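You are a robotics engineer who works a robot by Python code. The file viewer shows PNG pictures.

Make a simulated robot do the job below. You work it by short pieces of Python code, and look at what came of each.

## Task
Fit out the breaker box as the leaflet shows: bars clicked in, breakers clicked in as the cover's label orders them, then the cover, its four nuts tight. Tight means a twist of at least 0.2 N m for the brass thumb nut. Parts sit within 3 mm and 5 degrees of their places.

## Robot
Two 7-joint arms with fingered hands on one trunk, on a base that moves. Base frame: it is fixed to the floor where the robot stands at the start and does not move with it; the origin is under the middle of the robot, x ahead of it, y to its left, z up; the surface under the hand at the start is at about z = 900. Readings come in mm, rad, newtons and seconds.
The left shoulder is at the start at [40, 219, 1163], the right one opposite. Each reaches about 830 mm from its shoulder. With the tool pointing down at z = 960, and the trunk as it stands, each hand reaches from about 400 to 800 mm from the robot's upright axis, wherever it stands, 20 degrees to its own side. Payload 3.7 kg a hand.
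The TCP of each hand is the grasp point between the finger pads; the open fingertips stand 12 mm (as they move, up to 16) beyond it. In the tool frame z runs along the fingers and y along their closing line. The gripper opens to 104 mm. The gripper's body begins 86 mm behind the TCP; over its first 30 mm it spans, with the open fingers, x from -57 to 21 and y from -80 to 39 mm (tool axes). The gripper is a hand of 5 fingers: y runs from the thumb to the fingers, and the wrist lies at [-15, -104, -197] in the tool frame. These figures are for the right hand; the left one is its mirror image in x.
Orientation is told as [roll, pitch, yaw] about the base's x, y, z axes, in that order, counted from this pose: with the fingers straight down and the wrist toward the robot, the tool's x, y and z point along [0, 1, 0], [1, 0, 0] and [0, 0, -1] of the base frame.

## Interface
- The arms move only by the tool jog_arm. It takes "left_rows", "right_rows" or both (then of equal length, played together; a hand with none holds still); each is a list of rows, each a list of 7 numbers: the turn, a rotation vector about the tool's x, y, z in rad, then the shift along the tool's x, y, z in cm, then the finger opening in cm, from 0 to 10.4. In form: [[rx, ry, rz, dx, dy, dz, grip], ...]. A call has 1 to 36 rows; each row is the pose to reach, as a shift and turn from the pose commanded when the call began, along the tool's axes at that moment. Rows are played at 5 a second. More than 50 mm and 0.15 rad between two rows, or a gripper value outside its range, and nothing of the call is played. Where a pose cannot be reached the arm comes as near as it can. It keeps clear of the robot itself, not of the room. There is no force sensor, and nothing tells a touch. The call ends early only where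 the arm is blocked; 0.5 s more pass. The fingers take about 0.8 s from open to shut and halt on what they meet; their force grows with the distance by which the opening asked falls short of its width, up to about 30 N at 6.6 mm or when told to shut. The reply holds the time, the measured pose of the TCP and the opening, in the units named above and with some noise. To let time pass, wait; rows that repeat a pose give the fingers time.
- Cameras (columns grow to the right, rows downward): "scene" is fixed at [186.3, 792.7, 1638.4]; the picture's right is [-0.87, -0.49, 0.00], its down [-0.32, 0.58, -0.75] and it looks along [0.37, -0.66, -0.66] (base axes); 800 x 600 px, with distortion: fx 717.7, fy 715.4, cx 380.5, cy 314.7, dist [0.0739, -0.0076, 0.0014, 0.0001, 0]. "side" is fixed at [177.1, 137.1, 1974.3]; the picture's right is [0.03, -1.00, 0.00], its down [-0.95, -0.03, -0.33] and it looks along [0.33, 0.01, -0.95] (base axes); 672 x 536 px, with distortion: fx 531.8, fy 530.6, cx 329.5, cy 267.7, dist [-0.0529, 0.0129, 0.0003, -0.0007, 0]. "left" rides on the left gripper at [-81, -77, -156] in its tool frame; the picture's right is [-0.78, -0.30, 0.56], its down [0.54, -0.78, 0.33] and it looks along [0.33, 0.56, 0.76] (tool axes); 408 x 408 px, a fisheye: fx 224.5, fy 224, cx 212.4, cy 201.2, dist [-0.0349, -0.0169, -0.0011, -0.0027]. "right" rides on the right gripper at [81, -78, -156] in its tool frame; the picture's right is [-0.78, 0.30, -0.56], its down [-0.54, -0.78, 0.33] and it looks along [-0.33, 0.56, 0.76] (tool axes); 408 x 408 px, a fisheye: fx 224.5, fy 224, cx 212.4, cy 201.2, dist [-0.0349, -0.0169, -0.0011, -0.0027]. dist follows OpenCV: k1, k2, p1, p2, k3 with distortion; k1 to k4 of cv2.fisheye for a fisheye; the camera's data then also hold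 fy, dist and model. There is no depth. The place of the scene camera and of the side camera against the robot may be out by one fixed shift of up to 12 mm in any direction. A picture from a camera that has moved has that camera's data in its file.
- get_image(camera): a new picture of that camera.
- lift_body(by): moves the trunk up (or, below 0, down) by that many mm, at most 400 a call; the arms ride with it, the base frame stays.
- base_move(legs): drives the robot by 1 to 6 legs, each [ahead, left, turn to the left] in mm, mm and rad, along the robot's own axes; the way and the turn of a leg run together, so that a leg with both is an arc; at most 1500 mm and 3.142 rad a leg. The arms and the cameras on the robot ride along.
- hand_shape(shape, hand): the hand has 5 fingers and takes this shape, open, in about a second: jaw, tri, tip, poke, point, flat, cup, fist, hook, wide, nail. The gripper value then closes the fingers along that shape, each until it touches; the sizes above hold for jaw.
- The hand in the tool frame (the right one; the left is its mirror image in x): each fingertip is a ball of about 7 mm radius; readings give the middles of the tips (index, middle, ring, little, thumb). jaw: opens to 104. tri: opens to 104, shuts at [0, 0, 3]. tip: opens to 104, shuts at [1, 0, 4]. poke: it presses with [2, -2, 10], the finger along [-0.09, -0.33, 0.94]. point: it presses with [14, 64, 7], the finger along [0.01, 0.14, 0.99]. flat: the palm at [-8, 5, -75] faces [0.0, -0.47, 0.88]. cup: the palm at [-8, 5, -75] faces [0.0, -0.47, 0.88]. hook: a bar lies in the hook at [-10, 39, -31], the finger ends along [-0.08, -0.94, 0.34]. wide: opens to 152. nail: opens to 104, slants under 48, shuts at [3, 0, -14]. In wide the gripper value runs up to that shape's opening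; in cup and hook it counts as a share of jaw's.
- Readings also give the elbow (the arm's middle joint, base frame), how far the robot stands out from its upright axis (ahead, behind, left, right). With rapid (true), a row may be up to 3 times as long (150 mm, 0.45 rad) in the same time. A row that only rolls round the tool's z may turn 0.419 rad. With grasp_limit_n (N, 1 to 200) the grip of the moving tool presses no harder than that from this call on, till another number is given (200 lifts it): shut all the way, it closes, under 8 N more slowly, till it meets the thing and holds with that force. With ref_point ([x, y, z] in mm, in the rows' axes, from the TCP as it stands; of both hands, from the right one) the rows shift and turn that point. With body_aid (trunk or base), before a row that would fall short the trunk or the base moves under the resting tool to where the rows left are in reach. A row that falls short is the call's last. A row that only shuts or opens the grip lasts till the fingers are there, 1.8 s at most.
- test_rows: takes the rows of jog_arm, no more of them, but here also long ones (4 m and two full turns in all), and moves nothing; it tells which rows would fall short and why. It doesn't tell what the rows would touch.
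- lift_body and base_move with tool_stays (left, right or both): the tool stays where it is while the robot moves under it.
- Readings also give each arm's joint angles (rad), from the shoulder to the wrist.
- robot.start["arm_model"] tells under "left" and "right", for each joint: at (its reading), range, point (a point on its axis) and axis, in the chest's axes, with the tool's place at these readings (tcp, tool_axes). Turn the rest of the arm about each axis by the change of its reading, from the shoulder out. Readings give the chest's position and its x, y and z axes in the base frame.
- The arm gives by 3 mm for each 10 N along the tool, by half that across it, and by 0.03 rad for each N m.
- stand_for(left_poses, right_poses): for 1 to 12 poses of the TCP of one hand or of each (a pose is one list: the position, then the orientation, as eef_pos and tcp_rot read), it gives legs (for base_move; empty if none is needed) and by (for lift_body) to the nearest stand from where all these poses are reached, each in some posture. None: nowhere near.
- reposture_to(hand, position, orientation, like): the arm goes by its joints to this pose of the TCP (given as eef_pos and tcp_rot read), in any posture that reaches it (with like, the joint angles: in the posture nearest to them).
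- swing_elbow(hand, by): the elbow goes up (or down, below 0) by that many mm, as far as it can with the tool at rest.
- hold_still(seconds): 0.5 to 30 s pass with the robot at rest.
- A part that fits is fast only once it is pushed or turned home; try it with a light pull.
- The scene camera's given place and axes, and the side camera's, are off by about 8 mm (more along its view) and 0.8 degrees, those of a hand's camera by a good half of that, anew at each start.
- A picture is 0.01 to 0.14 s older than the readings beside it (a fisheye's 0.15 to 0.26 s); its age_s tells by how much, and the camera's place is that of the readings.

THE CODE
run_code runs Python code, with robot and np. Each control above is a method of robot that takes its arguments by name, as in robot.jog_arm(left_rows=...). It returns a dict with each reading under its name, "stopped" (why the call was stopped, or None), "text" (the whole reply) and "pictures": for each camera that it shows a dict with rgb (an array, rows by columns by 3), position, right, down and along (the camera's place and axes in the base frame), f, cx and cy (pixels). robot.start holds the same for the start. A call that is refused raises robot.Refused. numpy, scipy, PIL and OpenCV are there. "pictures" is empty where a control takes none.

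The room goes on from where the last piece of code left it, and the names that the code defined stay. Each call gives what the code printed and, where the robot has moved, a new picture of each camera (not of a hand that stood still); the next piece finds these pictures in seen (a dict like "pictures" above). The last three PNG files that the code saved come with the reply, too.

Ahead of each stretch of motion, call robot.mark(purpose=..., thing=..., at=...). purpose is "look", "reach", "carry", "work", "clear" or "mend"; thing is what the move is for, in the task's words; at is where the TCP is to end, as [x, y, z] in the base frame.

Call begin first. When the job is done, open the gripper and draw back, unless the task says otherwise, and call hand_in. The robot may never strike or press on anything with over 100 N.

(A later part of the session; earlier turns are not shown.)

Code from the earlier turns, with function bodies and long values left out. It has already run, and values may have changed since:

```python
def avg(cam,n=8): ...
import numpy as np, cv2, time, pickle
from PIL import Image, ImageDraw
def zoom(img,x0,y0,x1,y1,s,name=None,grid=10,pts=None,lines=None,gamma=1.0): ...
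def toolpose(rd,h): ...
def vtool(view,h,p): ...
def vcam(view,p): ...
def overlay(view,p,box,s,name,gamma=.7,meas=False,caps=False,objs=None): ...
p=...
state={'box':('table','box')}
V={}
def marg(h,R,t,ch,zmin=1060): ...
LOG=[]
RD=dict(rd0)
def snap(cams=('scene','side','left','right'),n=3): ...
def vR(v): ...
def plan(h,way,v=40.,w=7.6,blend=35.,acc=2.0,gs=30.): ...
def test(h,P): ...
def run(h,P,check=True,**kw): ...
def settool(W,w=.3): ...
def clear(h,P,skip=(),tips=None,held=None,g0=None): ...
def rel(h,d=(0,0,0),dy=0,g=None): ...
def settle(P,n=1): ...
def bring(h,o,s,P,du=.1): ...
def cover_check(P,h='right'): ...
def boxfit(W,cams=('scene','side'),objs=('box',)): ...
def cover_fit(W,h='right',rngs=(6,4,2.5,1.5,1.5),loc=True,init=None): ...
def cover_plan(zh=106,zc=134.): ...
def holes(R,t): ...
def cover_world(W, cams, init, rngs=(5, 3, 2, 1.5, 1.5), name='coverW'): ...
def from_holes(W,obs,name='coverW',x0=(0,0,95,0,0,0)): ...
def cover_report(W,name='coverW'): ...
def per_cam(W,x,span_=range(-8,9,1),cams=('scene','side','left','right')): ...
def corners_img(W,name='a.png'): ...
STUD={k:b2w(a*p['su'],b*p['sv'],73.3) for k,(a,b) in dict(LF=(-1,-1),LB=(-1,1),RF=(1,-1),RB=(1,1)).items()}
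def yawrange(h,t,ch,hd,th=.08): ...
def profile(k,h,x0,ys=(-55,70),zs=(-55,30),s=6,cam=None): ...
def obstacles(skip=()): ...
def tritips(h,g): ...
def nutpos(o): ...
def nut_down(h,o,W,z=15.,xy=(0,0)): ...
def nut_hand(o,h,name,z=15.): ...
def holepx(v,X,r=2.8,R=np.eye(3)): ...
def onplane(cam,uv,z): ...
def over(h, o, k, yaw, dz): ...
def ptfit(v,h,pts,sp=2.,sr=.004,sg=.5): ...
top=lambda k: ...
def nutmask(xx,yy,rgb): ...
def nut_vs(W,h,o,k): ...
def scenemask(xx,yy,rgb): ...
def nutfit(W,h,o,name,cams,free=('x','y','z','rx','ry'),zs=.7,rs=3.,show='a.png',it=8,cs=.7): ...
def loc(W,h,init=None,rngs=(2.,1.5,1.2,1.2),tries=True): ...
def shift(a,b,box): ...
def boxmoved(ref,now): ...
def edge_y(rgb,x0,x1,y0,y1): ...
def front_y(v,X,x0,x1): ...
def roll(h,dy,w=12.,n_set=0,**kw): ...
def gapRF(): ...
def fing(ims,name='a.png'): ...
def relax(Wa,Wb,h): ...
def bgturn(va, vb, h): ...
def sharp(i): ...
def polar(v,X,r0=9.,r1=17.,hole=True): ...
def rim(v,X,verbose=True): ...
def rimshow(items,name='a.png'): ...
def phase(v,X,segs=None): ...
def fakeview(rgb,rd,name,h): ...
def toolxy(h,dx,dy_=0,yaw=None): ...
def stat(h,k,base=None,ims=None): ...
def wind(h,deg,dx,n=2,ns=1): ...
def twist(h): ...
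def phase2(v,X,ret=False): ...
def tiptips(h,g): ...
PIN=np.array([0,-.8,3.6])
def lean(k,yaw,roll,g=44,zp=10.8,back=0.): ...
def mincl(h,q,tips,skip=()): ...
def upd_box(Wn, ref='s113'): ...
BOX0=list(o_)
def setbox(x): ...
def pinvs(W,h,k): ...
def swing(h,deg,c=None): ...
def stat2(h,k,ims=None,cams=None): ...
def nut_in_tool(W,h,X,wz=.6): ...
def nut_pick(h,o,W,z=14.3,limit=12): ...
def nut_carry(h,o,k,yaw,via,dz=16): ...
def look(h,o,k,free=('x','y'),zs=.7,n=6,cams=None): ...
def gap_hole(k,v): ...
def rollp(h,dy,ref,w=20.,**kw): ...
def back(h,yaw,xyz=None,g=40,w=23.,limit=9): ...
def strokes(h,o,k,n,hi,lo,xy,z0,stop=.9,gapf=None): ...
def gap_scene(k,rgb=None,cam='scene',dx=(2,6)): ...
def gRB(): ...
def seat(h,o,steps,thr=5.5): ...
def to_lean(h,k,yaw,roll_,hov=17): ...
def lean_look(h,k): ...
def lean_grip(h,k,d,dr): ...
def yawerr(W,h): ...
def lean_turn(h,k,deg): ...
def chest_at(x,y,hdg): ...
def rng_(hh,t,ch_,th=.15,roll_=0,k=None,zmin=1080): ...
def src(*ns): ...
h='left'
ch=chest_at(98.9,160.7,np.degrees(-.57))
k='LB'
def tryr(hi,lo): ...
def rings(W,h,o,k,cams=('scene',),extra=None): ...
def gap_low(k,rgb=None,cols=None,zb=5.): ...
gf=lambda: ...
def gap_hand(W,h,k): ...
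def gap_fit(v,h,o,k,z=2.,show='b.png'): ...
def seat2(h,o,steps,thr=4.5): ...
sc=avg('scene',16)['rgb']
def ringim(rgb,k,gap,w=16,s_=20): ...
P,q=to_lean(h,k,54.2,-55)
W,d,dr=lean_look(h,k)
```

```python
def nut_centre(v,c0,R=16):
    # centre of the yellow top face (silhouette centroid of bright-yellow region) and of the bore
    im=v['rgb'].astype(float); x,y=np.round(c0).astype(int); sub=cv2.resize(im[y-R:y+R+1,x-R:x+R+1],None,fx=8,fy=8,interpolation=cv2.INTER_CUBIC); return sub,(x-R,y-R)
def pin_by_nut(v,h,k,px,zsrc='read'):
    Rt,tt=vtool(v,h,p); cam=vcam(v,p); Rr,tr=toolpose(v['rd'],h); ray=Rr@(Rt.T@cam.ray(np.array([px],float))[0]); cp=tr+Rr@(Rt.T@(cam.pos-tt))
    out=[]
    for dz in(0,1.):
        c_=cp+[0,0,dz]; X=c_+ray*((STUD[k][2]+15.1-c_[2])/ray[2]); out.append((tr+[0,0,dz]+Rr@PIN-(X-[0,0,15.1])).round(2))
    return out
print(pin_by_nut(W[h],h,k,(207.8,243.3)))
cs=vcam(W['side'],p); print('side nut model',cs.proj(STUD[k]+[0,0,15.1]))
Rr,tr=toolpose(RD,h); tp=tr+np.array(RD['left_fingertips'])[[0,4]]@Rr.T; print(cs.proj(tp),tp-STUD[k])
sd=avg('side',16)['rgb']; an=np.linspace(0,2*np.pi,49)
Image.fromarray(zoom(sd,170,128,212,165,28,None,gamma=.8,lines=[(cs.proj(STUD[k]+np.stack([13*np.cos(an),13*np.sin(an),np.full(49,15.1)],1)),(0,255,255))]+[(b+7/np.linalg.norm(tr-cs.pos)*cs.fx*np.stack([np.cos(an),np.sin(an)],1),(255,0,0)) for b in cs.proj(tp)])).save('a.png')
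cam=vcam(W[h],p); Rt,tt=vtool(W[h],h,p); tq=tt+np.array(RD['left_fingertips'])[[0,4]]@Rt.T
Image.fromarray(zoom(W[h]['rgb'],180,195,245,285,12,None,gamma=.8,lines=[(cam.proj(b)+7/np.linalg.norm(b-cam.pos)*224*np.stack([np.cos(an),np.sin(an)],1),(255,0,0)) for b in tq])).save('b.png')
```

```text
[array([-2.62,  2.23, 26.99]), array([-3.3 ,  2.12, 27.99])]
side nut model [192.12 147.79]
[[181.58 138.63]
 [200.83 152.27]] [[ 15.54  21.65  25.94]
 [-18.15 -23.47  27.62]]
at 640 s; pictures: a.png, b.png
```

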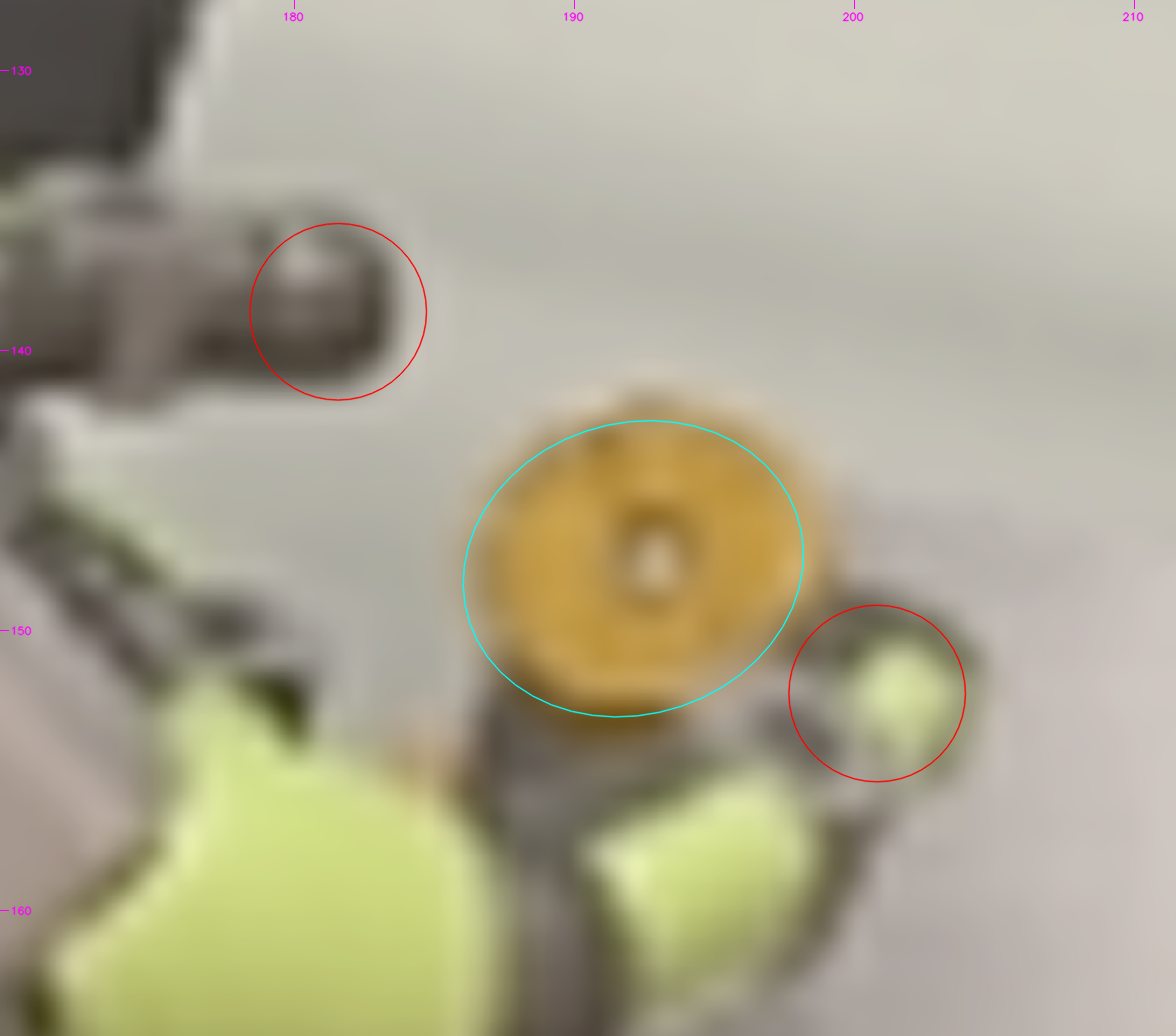

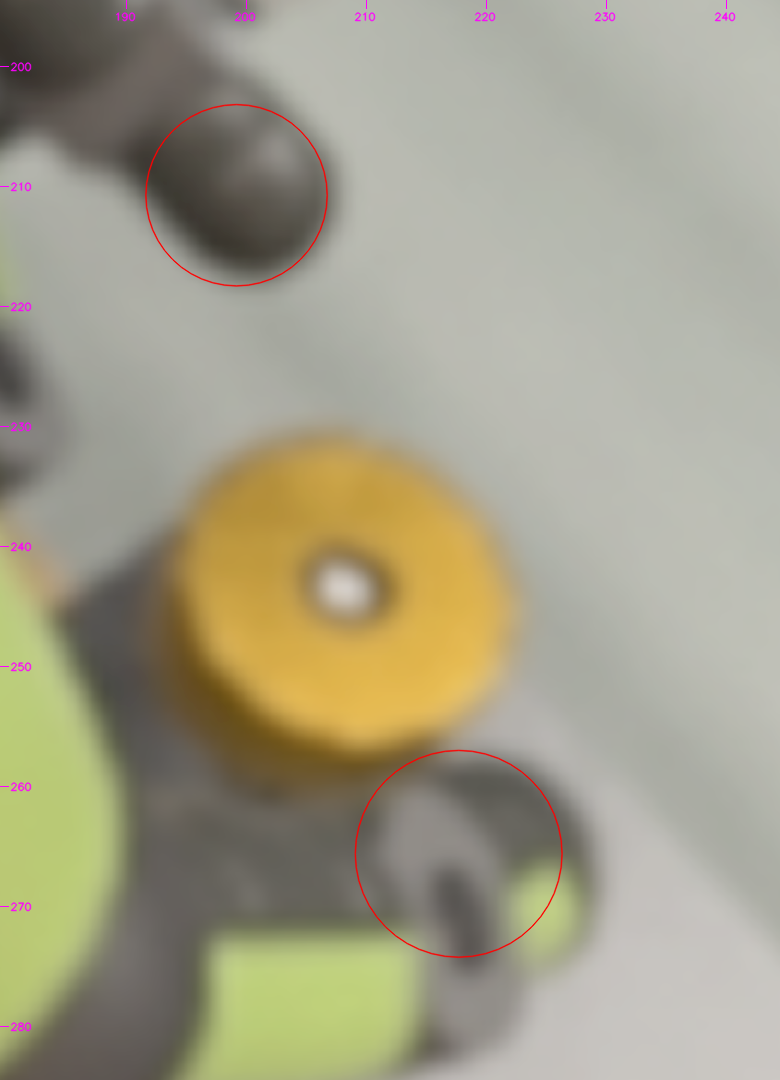

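```python
def boxshift(refs,nows,patches):
    A=[];b=[]; c0=np.array(BOX0[:2])
    for cn,bx,z in patches:
        v0=refs[cn]; cam=vcam(v0,p); s_=shift(v0['rgb'],nows[cn]['rgb'],bx); c=np.array([(bx[0]+bx[2])/2,(bx[1]+bx[3])/2]); X0=onplane(cam,c,z); X1=onplane(cam,c+s_,z); r=X0[:2]-c0
        A+=[[1,0,-r[1]],[0,1,r[0]]]; b+=list((X1-X0)[:2]); print(cn,bx,np.round(s_,2),(X1-X0)[:2].round(2))
    x=np.linalg.lstsq(np.array(A),np.array(b),rcond=None)[0]; print('box shift',x[:2].round(2),'turn %.3f deg'%np.degrees(x[2]),'res',(np.array(A)@x-b).round(2)); return x
refs={'scene':V['s169scene'],'side':V['s169side']}; nows={'scene':avg('scene',8),'side':avg('side',8)}
print('static check',shift(refs['scene']['rgb'],nows['scene']['rgb'],(340,240,440,300)),shift(refs['side']['rgb'],nows['side']['rgb'],(400,195,430,275)))
pat=[('scene',(255,310,300,375),985.),('scene',(292,284,335,335),985.),('scene',(195,303,252,348),1005.),('scene',(356,288,384,312),992.),('side',(190,180,240,222),988.),('side',(240,172,290,232),990.),('side',(290,195,350,252),988.)]
dx=boxshift(refs,nows,pat)
print('model box now',p['box.x'],p['box.y'],p['box.a'],BOX0)
x169=upd_box({'scene':V['s169scene']})
```

```text
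static check [ 0.15 -0.01] [-0.05  0.35]
scene (255, 310, 300, 375) [ 0.45 -0.14] [-0.36 -0.51]
scene (292, 284, 335, 335) [ 0.67 -0.06] [-0.75 -0.57]
scene (195, 303, 252, 348) [ 0.54 -0.27] [-0.28 -0.77]
scene (356, 288, 384, 312) [ 0.51 -0.05] [-0.57 -0.45]
side (190, 180, 240, 222) [ 0.38 -0.08] [ 0.2  -0.77]
side (240, 172, 290, 232) [0.28 0.07] [-0.15 -0.59]
side (290, 195, 350, 252) [0.23 0.29] [-0.63 -0.48]
box shift [-0.22 -0.72] turn -0.188 deg res [ 0.06 -0.07  0.18  0.    0.06 -0.03 -0.16  0.09 -0.08  0.11 -0.08 -0.07  0.03 -0.03]
model box now 669.0993159080672 275.2743516834613 -1.7318166968117676 [np.float64(669.6089788205486), np.float64(274.93419497172295), np.float64(-1.729619624450847)]
box shift [-0.43  0.26] turn -0.120 deg res [ 0.06 -0.08  0.08 -0.04 -0.08 -0.11 -0.12 -0.13  0.06  0.36]
at 640 s; pictures: none, as the robot has not moved
```

```python
cur=np.array([p['box.x'],p['box.y'],p['box.a']])-np.array(BOX0)
setbox(cur+dx)
for oo,kk in(('n3','RF'),('n4','RB'),('n2','LB')):
    n=state[oo][1]; p[n+'.x'],p[n+'.y']=STUD[kk][:2]
print(state['cover'],state['Y'])
W,d,dr=lean_look(h,k); print(pin_by_nut(W[h],h,k,(207.8,243.3)))
print('phase at true centre',phase2(W[h],onplane(vcam(W[h],p),np.array([207.8,243.3]),STUD[k][2]+15.2)))
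print('gap',gap_low(k,V['s187scene']['rgb'],range(84,98)),gap_scene(k,dx=(-1,5),rgb=V['s187scene']['rgb']))
```

```text
{'LF': array([619.26, 459.03, 980.95]), 'LB': array([775.38, 433.14, 980.95]), 'RF': array([562.38, 115.98, 980.95]), 'RB': array([718.51,  90.09, 980.95])}
('box', 'coverF') ('box', 'YF')
s189
loc score 149 N 165 e 0.26 actual-cmd [-2.47 -0.83  0.54  0.33 -0.01  0.29] -read [-1.81  0.95  0.35  0.44  0.1   0.41] sd [0.13 0.19 0.31]
pinch point - stud foot [-3.57  0.55 27.32]
by reading [-1.76 -0.42 26.99] phase (26.5, 0.03, 3.5)
[array([-2.62,  2.23, 26.99]), array([-3.3 ,  2.12, 27.99])]
phase at true centre (13.5, 0.07, 1.2)
gap (0.39, [-0.1, 0.2, 0.5, 0.1, 0.2, 0.5, 0.5, 0.4, 0.3, 0.3, 0.3, 0.8, 1.0, 1.0]) (0.17, [0.2, 0.1, 0.1, 0.3, 0.4, 0.0])
at 640 s; pictures: a.png
```

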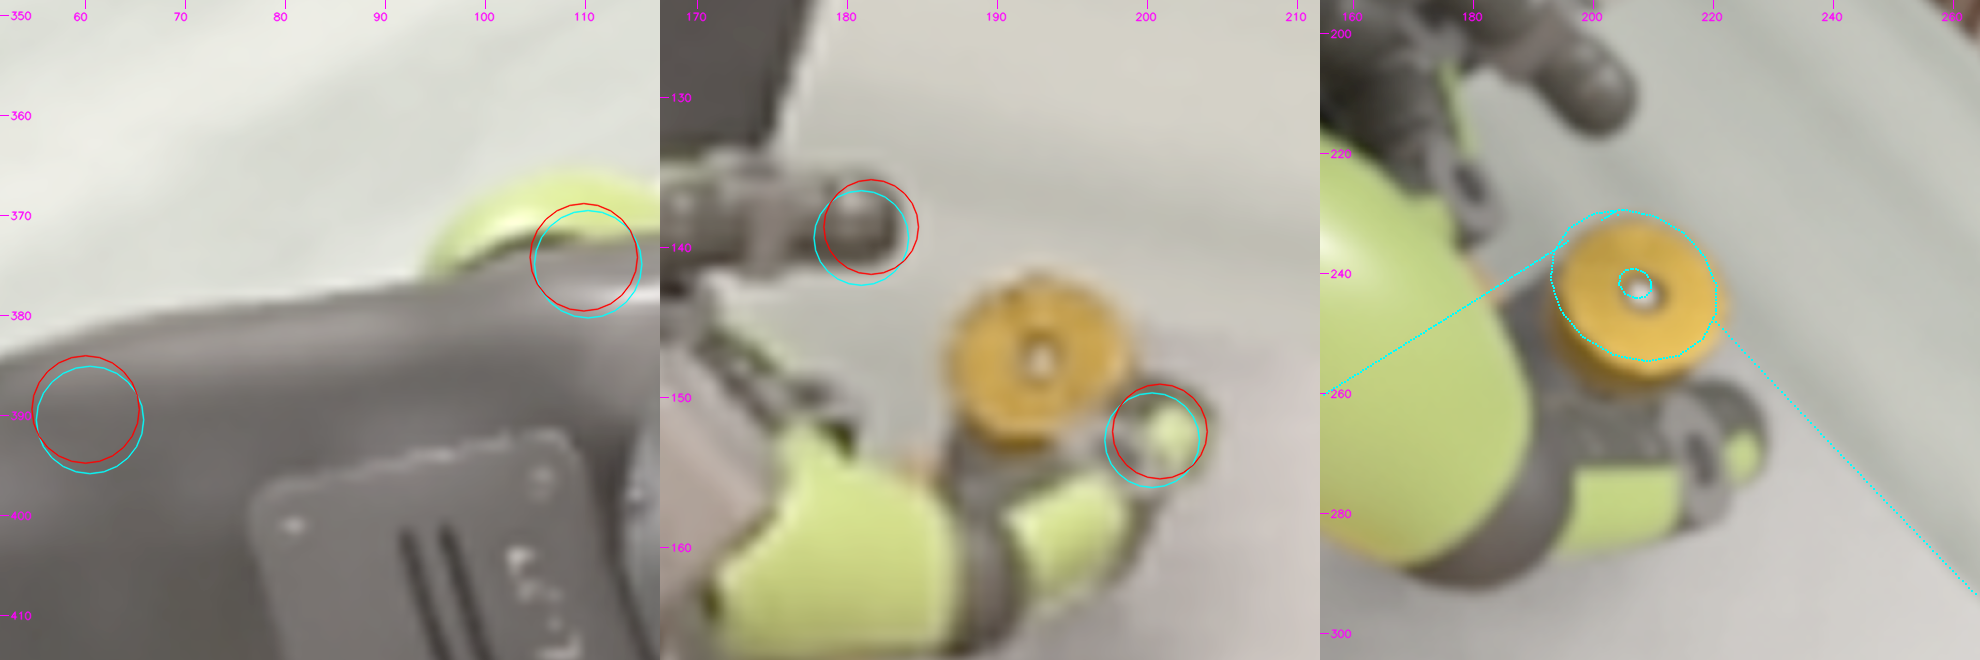

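```python
v=V['s187left']; print('earlier phase',phase2(v,onplane(vcam(v,p),np.array([206.4,235.3]),STUD[k][2]+15.2)))
q=swing(h,-2.); q[:3]+=[.7,-.4,-17.]
P=settle(plan(h,[q],v=7),3); run(h,P)
W=snap((h,'side'),n=6); settool(W); E=loc(W,h); d=pinvs(W,h,k); Rr,tr=toolpose(RD,h); print('by reading',(tr+Rr@PIN-STUD[k]).round(2))
def stud_px(v,c0,R=5):
    im=v['rgb'].astype(float); x,y=np.round(c0).astype(int); s_=im[y-R:y+R+1,x-R:x+R+1]; b=s_[...,2]/(s_.sum(2)+20); w=np.maximum(b-(np.median(b)+b.max())/2,0); yy,xx=np.mgrid[y-R:y+R+1,x-R:x+R+1]
    return np.array([(xx*w).sum(),(yy*w).sum()])/w.sum()
px=stud_px(W[h],vcam(W[h],p).proj(STUD[k]+[0,0,15.1])+[1,1]); print(px,pin_by_nut(W[h],h,k,px)); print('phase',phase2(W[h],onplane(vcam(W[h],p),px,STUD[k][2]+15.2)))
Image.fromarray(np.hstack([overlay(W[h],p,(170,195,250,275),9,None),zoom(W['side']['rgb'],172,128,212,168,18,None,gamma=.8)])).save('a.png')
```

```text
earlier phase (8.6, 0.17, 0.7)
t 642.0 left 8 rows; cmd [773.  436.4 992.8  56.2   0.  -55.   42. ] err [ 1.33 -1.11 -0.21  0.06 -0.17 -0.18] grip 41.8 trunk 1230.9
["left joints allow a turn about the tool's z of: [0.873, -1.396]"]
s190
loc score 141 N 166 e 0.34 actual-cmd [-0.48  1.63 -0.02  0.28 -0.23 -0.25] -read [-1.81  2.74  0.19  0.22 -0.06 -0.07] sd [0.09 0.12 0.24]
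pinch point - stud foot [-0.86  2.61  9.79]
by reading [ 0.93 -0.14  9.6 ]
[212.37 235.03] [array([-0.32,  2.1 ,  9.6 ]), array([-1.05,  1.95, 10.6 ])]
phase (12.4, 0.16, 0.5)
at 643 s; pictures: scene, left, side, a.png
```

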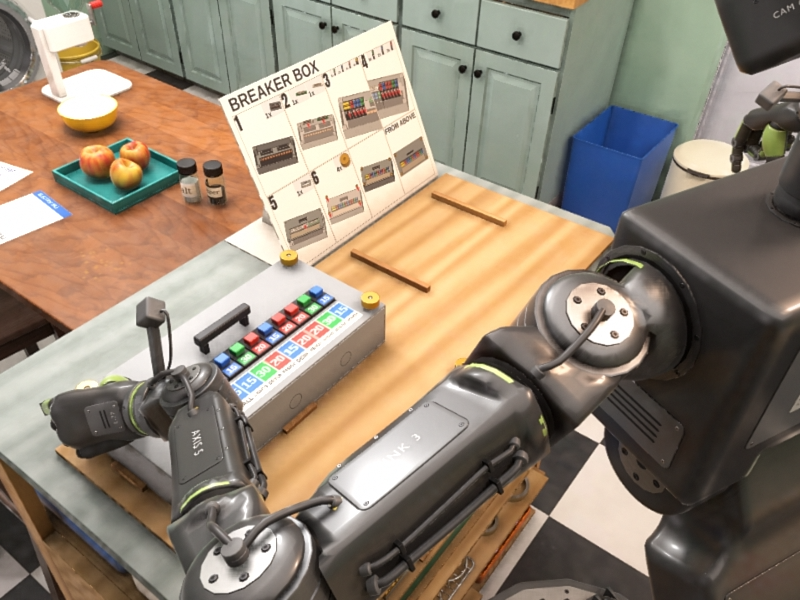

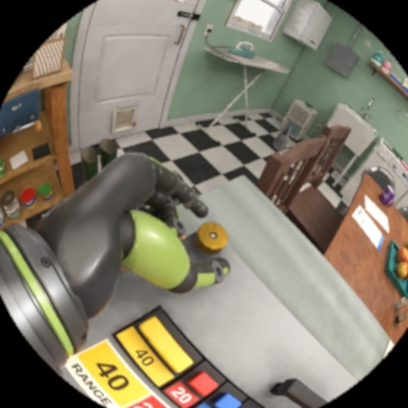

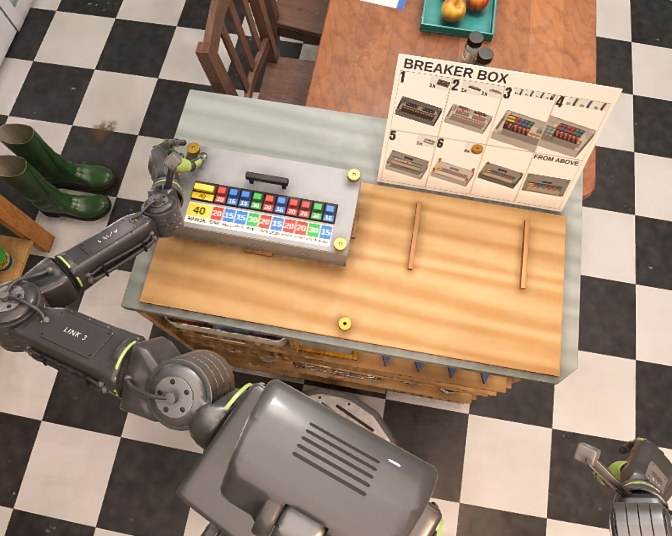

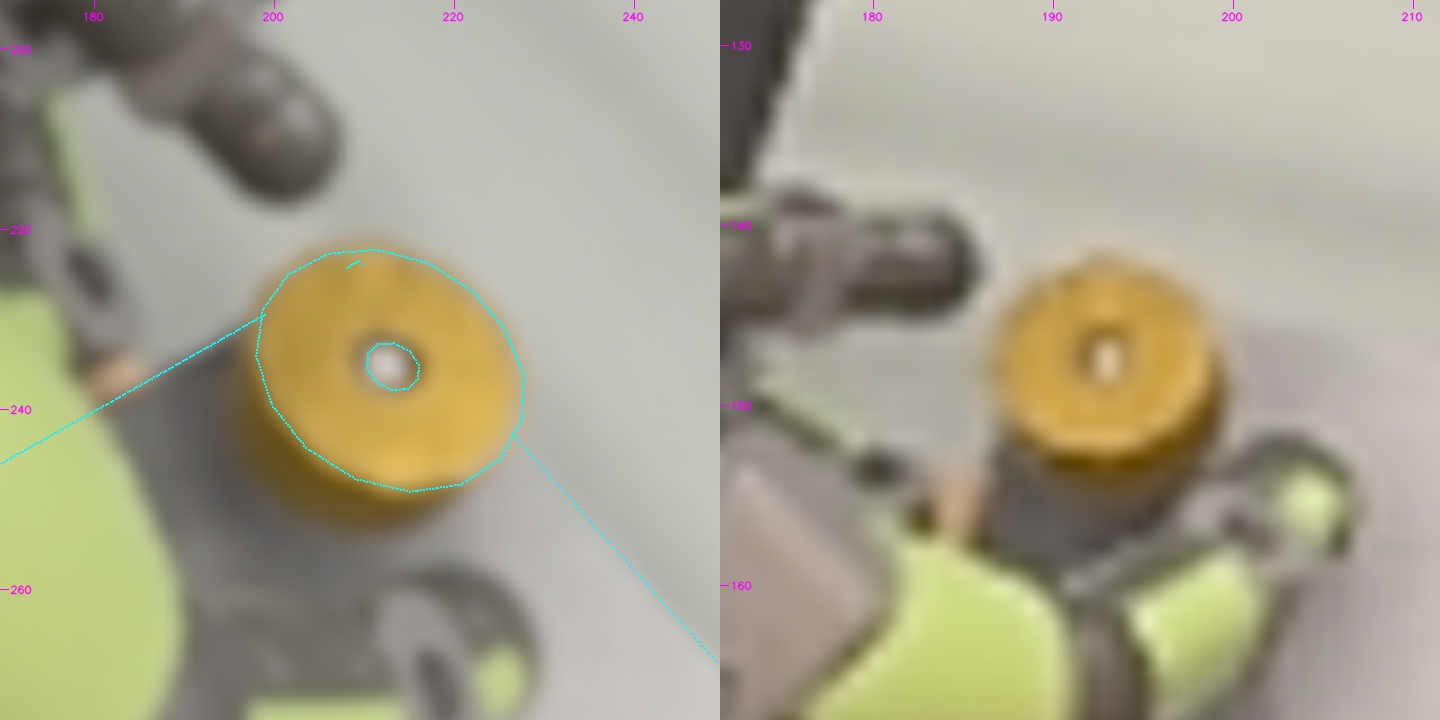

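```python
robot.mark(purpose='work',thing='brass thumb nut',at=[773.,436.,993.])
W0=W
s_=rel(h,g=0); run(h,[s_,s_,s_],check=False,grasp_limit_n=200)
SEQ=[]; Wa=stat2(h,k,SEQ,cams=('scene',h,'side')); y0=yawerr(Wa,h); print(y0,yawerr(W0,h)); bgturn(Wa[h],W0[h],h)
Image.fromarray(np.hstack([zoom(Wa[h]['rgb'],170,195,250,275,9,None,gamma=.8),zoom(Wa['side']['rgb'],172,128,212,168,18,None,gamma=.8)])).save('a.png')
```

```text
t 644.5 left 3 rows; cmd [773.  436.4 992.8  56.2   0.  -55.    0. ] err [ 1.73 -1.71 -0.31  0.01 -0.23 -0.12] grip 5.4 trunk 1230.9
["left joints allow a turn about the tool's z of: [0.873, -1.396]"]
s191
loc score 52 N 81 e 0.68 actual-cmd [ 1.39  0.23  0.21  0.37 -0.3  -0.06] -read [-0.34  1.94  0.52  0.36 -0.07  0.06] sd [0.14 0.27 0.55]
pinch point - stud foot [ 1.    1.21 10.01]
  tips [[-5.9, -18.8, -8.9], [5.6, 8.2, -7.3]] read err [ 1.73 -1.71 -0.31  0.01 -0.23 -0.12] chest [97.7, 160.8, 1230.9] phase (4.4, 0.1, 3.1)
0.36666152037585675 0.2845994798905167
tracked 387 (far 337), med res 0.51 px: loaded - free: shift [-7.81  6.61 -2.06] turn deg [-0.1  -0.34  0.21] -> 0.12 Nm
at 644 s; pictures: scene, left, side, a.png
```

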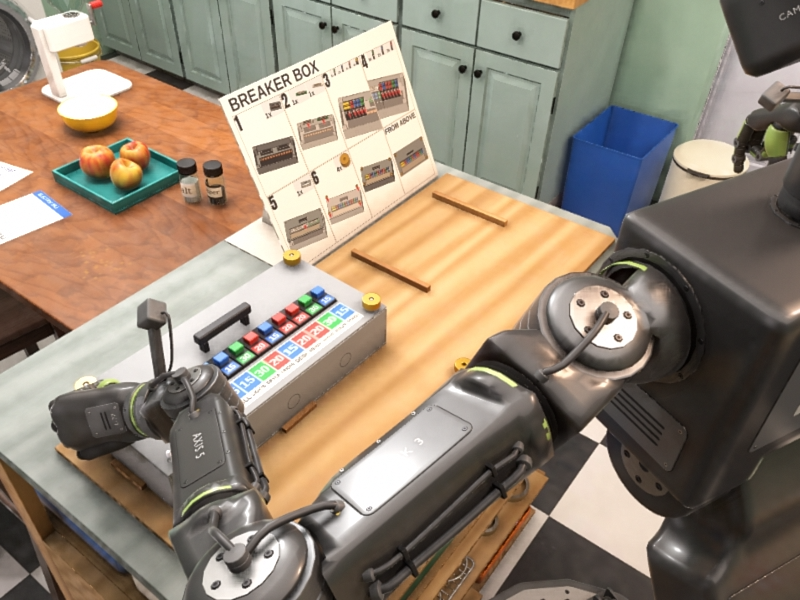

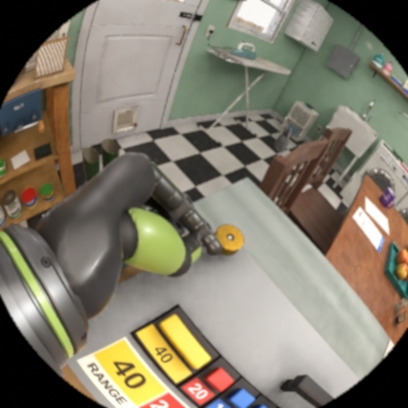

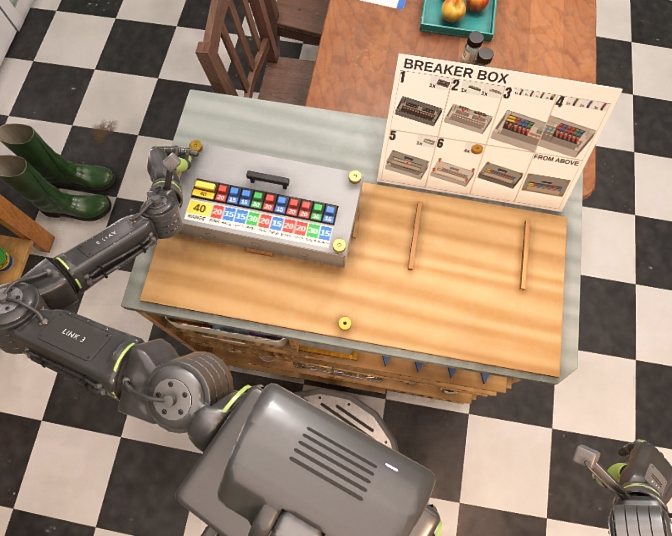

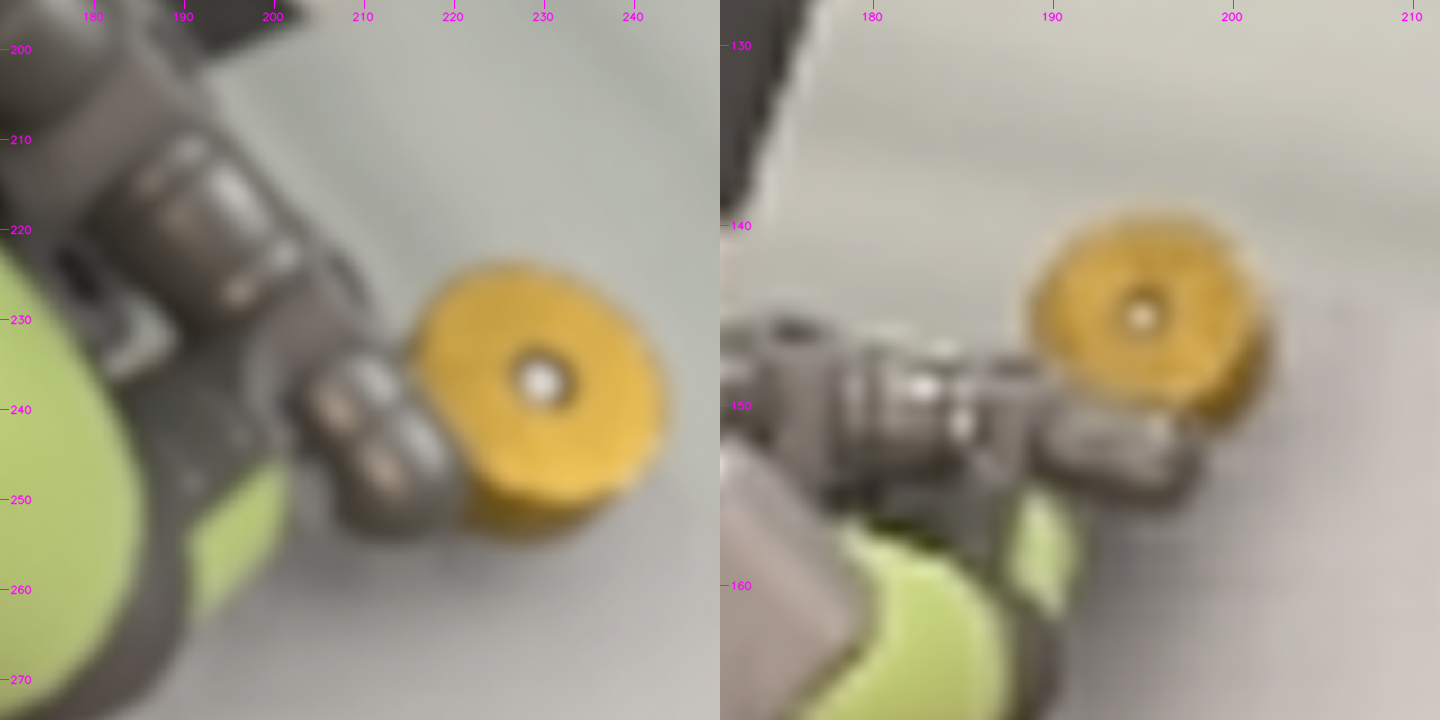

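```python
for kk in('robot x, y, heading','chest position','chest axes','left_joint angles','left_elbow','left_fingertips','left_grip_width'): print(kk,LOG[-2][1].get(kk),'->',RD[kk])
print(LOG[-1][1]['text'][:1500])
nows={'scene':avg('scene',8),'side':avg('side',8)}
def shift_big(a,b,bx,R=14):
    x0,y0,x1,y1=bx; T=a[y0:y1,x0:x1].astype(np.float32); S=b[y0-R:y1+R,x0-R:x1+R].astype(np.float32); m=cv2.matchTemplate(S,T,cv2.TM_CCOEFF_NORMED); j,i=np.unravel_index(m.argmax(),m.shape)
    di,dj=i-R,j-R; b2=np.roll(np.roll(b,-di,1),-dj,0); return np.array([di,dj])+shift(a,b2,bx),m.max()
def boxshift(refs,nows,patches):
    A=[];b=[]; c0=np.array([p['box.x'],p['box.y']])
    for cn,bx,z in patches:
        v0=refs[cn]; cam=vcam(v0,p); s_,sc_=shift_big(v0['rgb'],nows[cn]['rgb'],bx); c=np.array([(bx[0]+bx[2])/2,(bx[1]+bx[3])/2]); X0=onplane(cam,c,z); X1=onplane(cam,c+s_,z); r=X0[:2]-c0
        A+=[[1,0,-r[1]],[0,1,r[0]]]; b+=list((X1-X0)[:2]); print(cn,bx,np.round(s_,2),round(float(sc_),2),(X1-X0)[:2].round(2))
    x=np.linalg.lstsq(np.array(A),np.array(b),rcond=None)[0]; print('box shift',x[:2].round(2),'turn %.3f deg'%np.degrees(x[2]),'res',(np.array(A)@x-b).round(2)); return x
dx2=boxshift(refs,nows,pat)
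print('board/cleat',shift_big(refs['scene']['rgb'],nows['scene']['rgb'],(345,243,440,298)),shift_big(refs['scene']['rgb'],nows['scene']['rgb'],(278,405,320,440)),shift_big(refs['side']['rgb'],nows['side']['rgb'],(135,285,175,320)),shift_big(refs['side']['rgb'],nows['side']['rgb'],(540,355,575,390)))
Image.fromarray(np.vstack([zoom(refs['side']['rgb'],130,120,400,290,5,None,gamma=.9),zoom(nows['side']['rgb'],130,120,400,290,5,None,gamma=.9)])).save('a.png')
Image.fromarray(zoom(nows['scene']['rgb'],30,235,410,530,4,None,gamma=.9)).save('b.png')
```

```text
robot x, y, heading [98.9, 160.8, -0.573] -> [98.8, 160.8, -0.573]
chest position [98.0, 160.7, 1230.9] -> [97.7, 160.8, 1230.9]
chest axes [[0.8389, -0.5443, 0.0001], [0.5443, 0.8389, -0.0004], [0.0001, 0.0004, 1.0]] -> [[0.8383, -0.5452, 0.0003], [0.5452, 0.8383, -0.0003], [0.0, 0.0004, 1.0]]
left_joint angles [1.965, 1.876, -2.335, 1.965, 0.098, -0.848, 2.744] -> [1.967, 1.874, -2.337, 1.963, 0.098, -0.85, 2.745]
left_elbow [356.9, 616.0, 1184.0] -> [358.5, 621.5, 1187.7]
left_fingertips [[0.8, 27.9, 4.4], [8.4, -4.7, -48.3], [25.0, -6.5, -56.2], [37.2, -8.3, -61.3], [-0.8, -28.5, 3.1]] -> [[-5.9, -18.8, -8.9], [9.1, -3.4, -51.4], [24.9, -6.8, -61.4], [35.7, -7.0, -66.2], [5.6, 8.2, -7.3]]
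left_grip_width 41.8 -> 5.4
t: 644.5
left_eef_pos: [774.7, 434.7, 992.5]
left_tcp_rot: [-0.962, -0.004, 0.981]
left_grip_width: 5.4
left_shape: tip
left_fingertips: [[-5.9, -18.8, -8.9], [9.1, -3.4, -51.4], [24.9, -6.8, -61.4], [35.7, -7.0, -66.2], [5.6, 8.2, -7.3]]
left_joint angles: [1.967, 1.874, -2.337, 1.963, 0.098, -0.85, 2.745]
left_elbow: [358.5, 621.5, 1187.7]
right_eef_pos: [157.0, -331.9, 1078.0]
right_tcp_rot: [0.004, 0.001, -0.908]
right_grip_width: 44.0
right_shape: tip
right_fingertips: [[0.2, 27.8, 4.3], [-9.5, -4.2, -48.3], [-25.3, -7.0, -55.7], [-36.1, -7.5, -62.1], [0.2, -30.6, 2.9]]
right_joint angles: [1.545, 1.827, -1.328, 2.505, 1.197, -1.351, 1.049]
right_elbow: [-209.2, -272.6, 1238.8]
left joints allow a turn about the tool's z of: [0.873, -1.396]
trunk travel left (down, up): [-467.0, 5.0]
robot x, y, heading: [98.8, 160.8, -0.573]
stands out: [426.0, 293.0, 643.0, 599.0]
chest position: [97.7, 160.8, 1230.9]
chest axes: [[0.8383, -0.5452, 0.0003], [0.5452, 0.8383, -0.0003], [0.0, 0.0004, 1.0]]
scene (255, 310, 300, 375) [ 0.2  -0.45] 0.96 [ 0.27 -0.84]
scene (292, 284, 335, 335) [1.49 0.25] 0.96 [-2.1  -0.57]
scene (195, 303, 252, 348) [ 0.86 -1.54] 0.98 [ 0.91 -2.97]
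scene (356, 288, 384, 312) [1.8  1.56] 0.86 [-3.87  1.72]
side (190, 180, 240, 222) [ 1.03 -2.03] 0.91 [ 4.68 -1.72]
side (240, 172, 290, 232) [ 0.67 -0.52] 0.9 [ 1.21 -1.31]
side (290, 195, 350, 252) [0.22 0.98] 0.94 [-2.16 -0.5 ]
box shift [ 1.3  -2.07] turn -1.848 deg res [ 0.15  0.05 -0.06 -0.05  0.29  0.02  0.11 -0.32 -0.13  0.12 -0.01 -0.24 -0.34  0.41]
board/cleat (array([ 0.68, -0.2 ]), np.float32(0.9377202)) (array([-0.52, -0.96]), np.float32(0.703247)) (array([ 0.14, -0.87]), np.float32(0.8952546)) (array([-0.09,  0.89]), np.float32(0.89725643))
at 644 s; pictures: a.png, b.png
```

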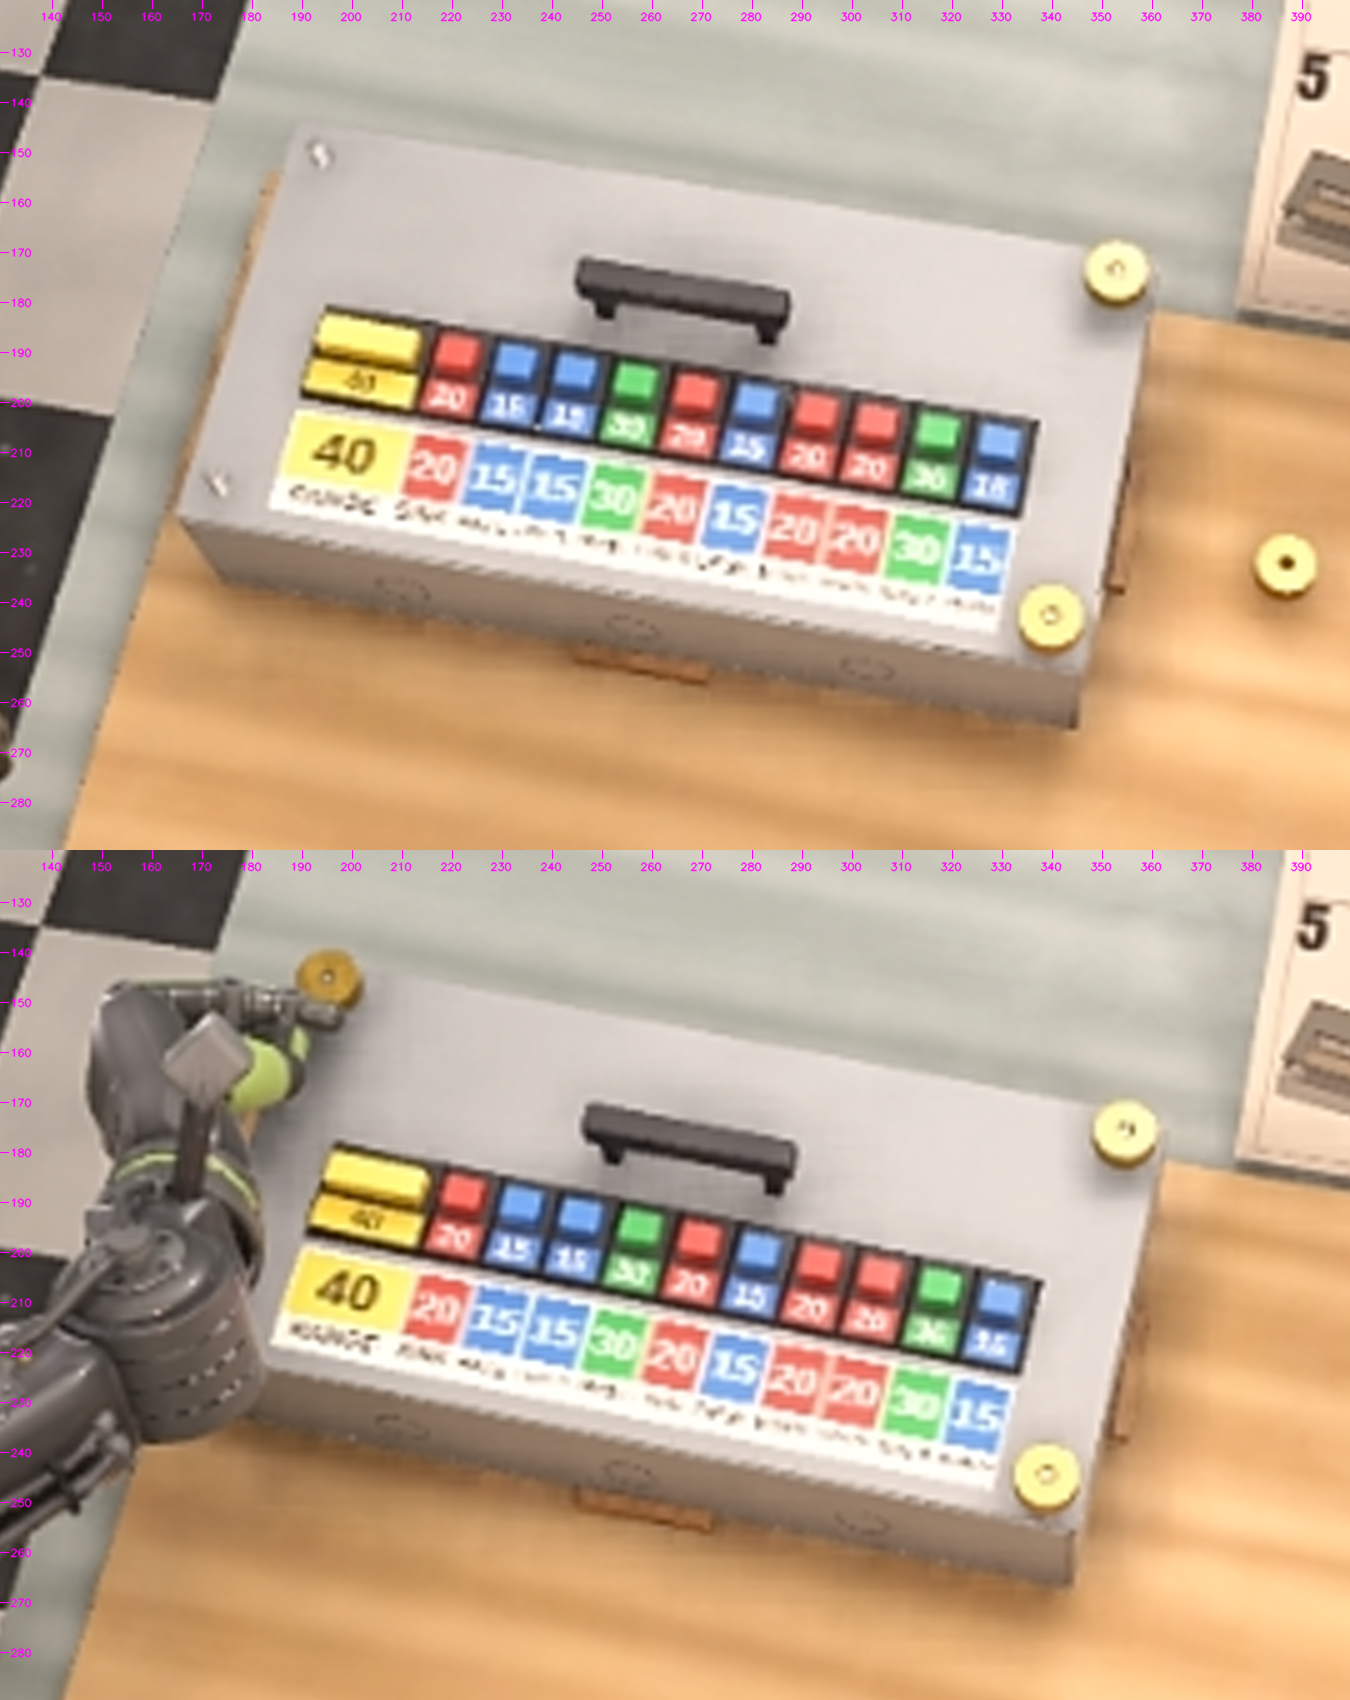

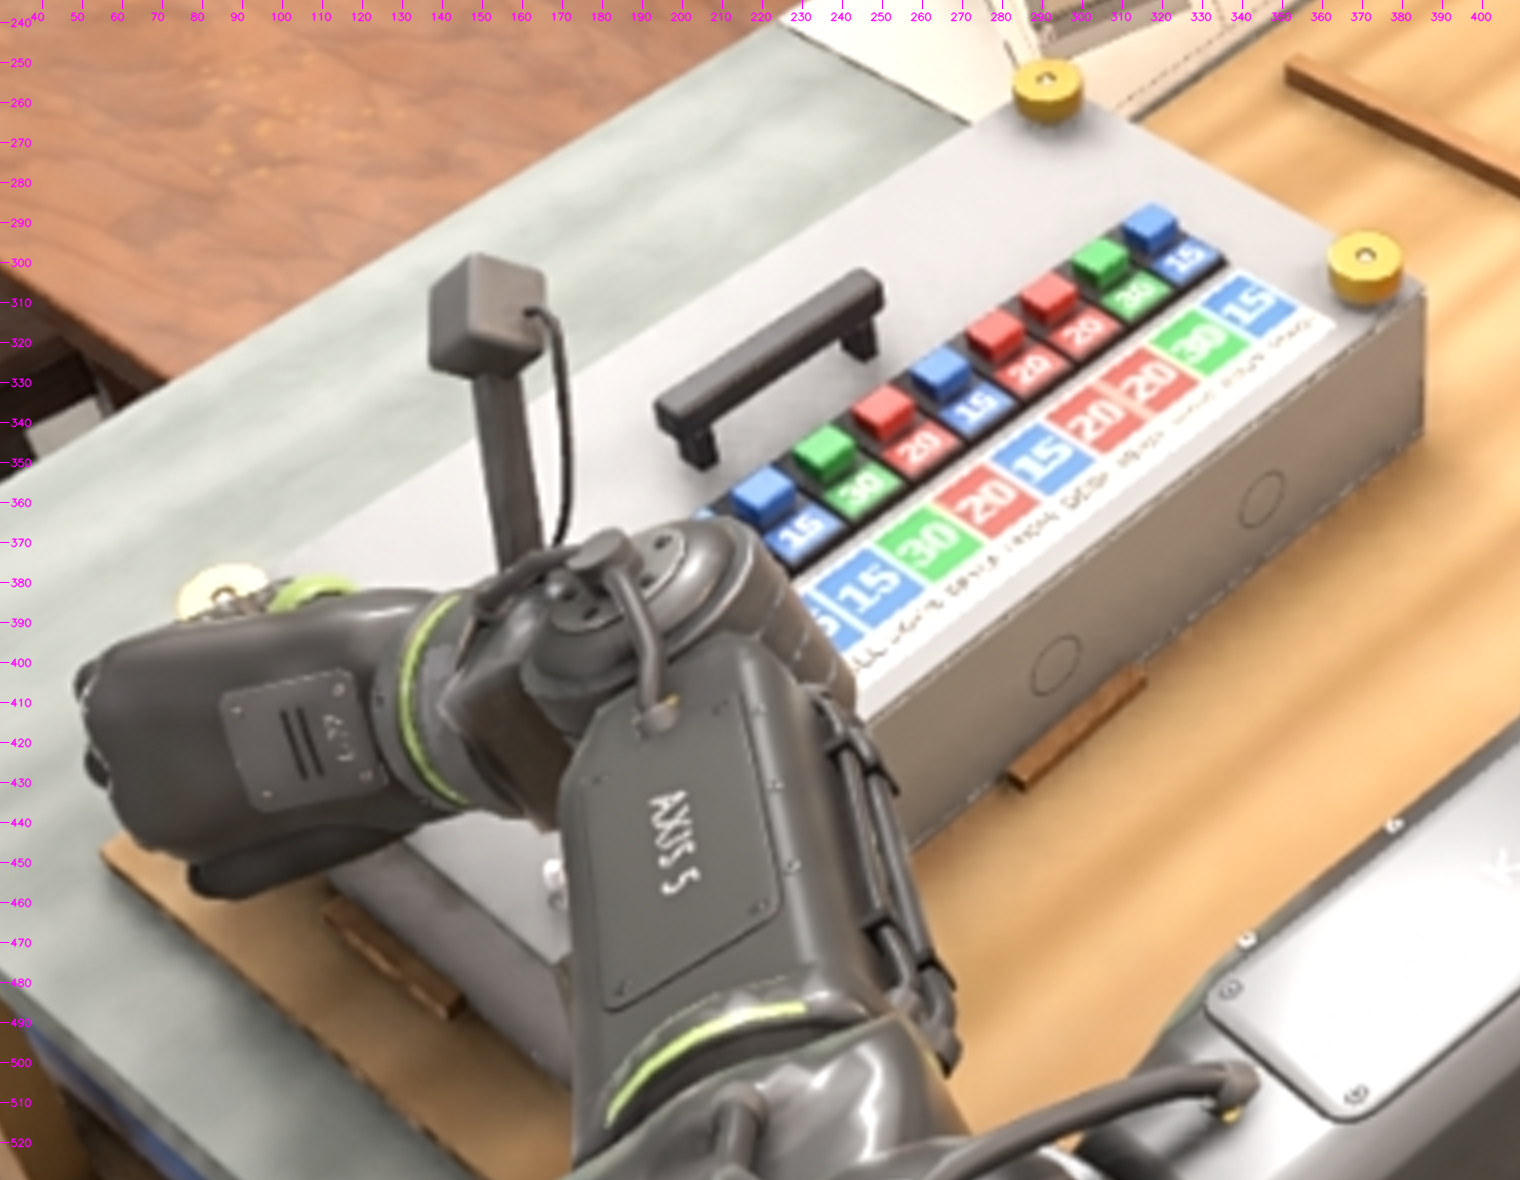

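```python
a=V['s190side']['rgb']; b=nows['side']['rgb']
def dif(a,b):
    g=lambda x:cv2.cvtColor(x,cv2.COLOR_RGB2GRAY); return np.stack([g(a),g(b),g(b)],2)
Image.fromarray(cv2.resize(dif(a,b),None,fx=2,fy=2,interpolation=cv2.INTER_CUBIC)).save('a.png')
Image.fromarray(cv2.resize(dif(V['s189scene']['rgb'],nows['scene']['rgb']),None,fx=2,fy=2,interpolation=cv2.INTER_CUBIC)).save('b.png')
for nm,bx in dict(floor=(30,380,120,440),chest=(270,420,400,490),rhand=(580,440,660,500),shoulder=(152,365,200,420),table2=(420,0+15,490,50),leaf=(400,70,560,180),n1=(330,312,360,336),cleatR=(515,215,540,295)).items(): print(nm,shift_big(a,b,bx,12))
```

```text
floor (array([-0.01,  0.01]), np.float32(0.9888659))
chest (array([-2.31,  4.93]), np.float32(0.8175926))
rhand (array([-0.79,  2.32]), np.float32(0.9070069))
shoulder (array([-1.82,  2.35]), np.float32(0.96516246))
table2 (array([0., 0.]), np.float32(0.99983305))
leaf (array([0., 0.]), np.float32(0.99993926))
n1 (array([ 0.05, -0.33]), np.float32(0.95016235))
cleatR (array([0.42, 0.55]), np.float32(0.91380495))
at 644 s; pictures: a.png, b.png
```

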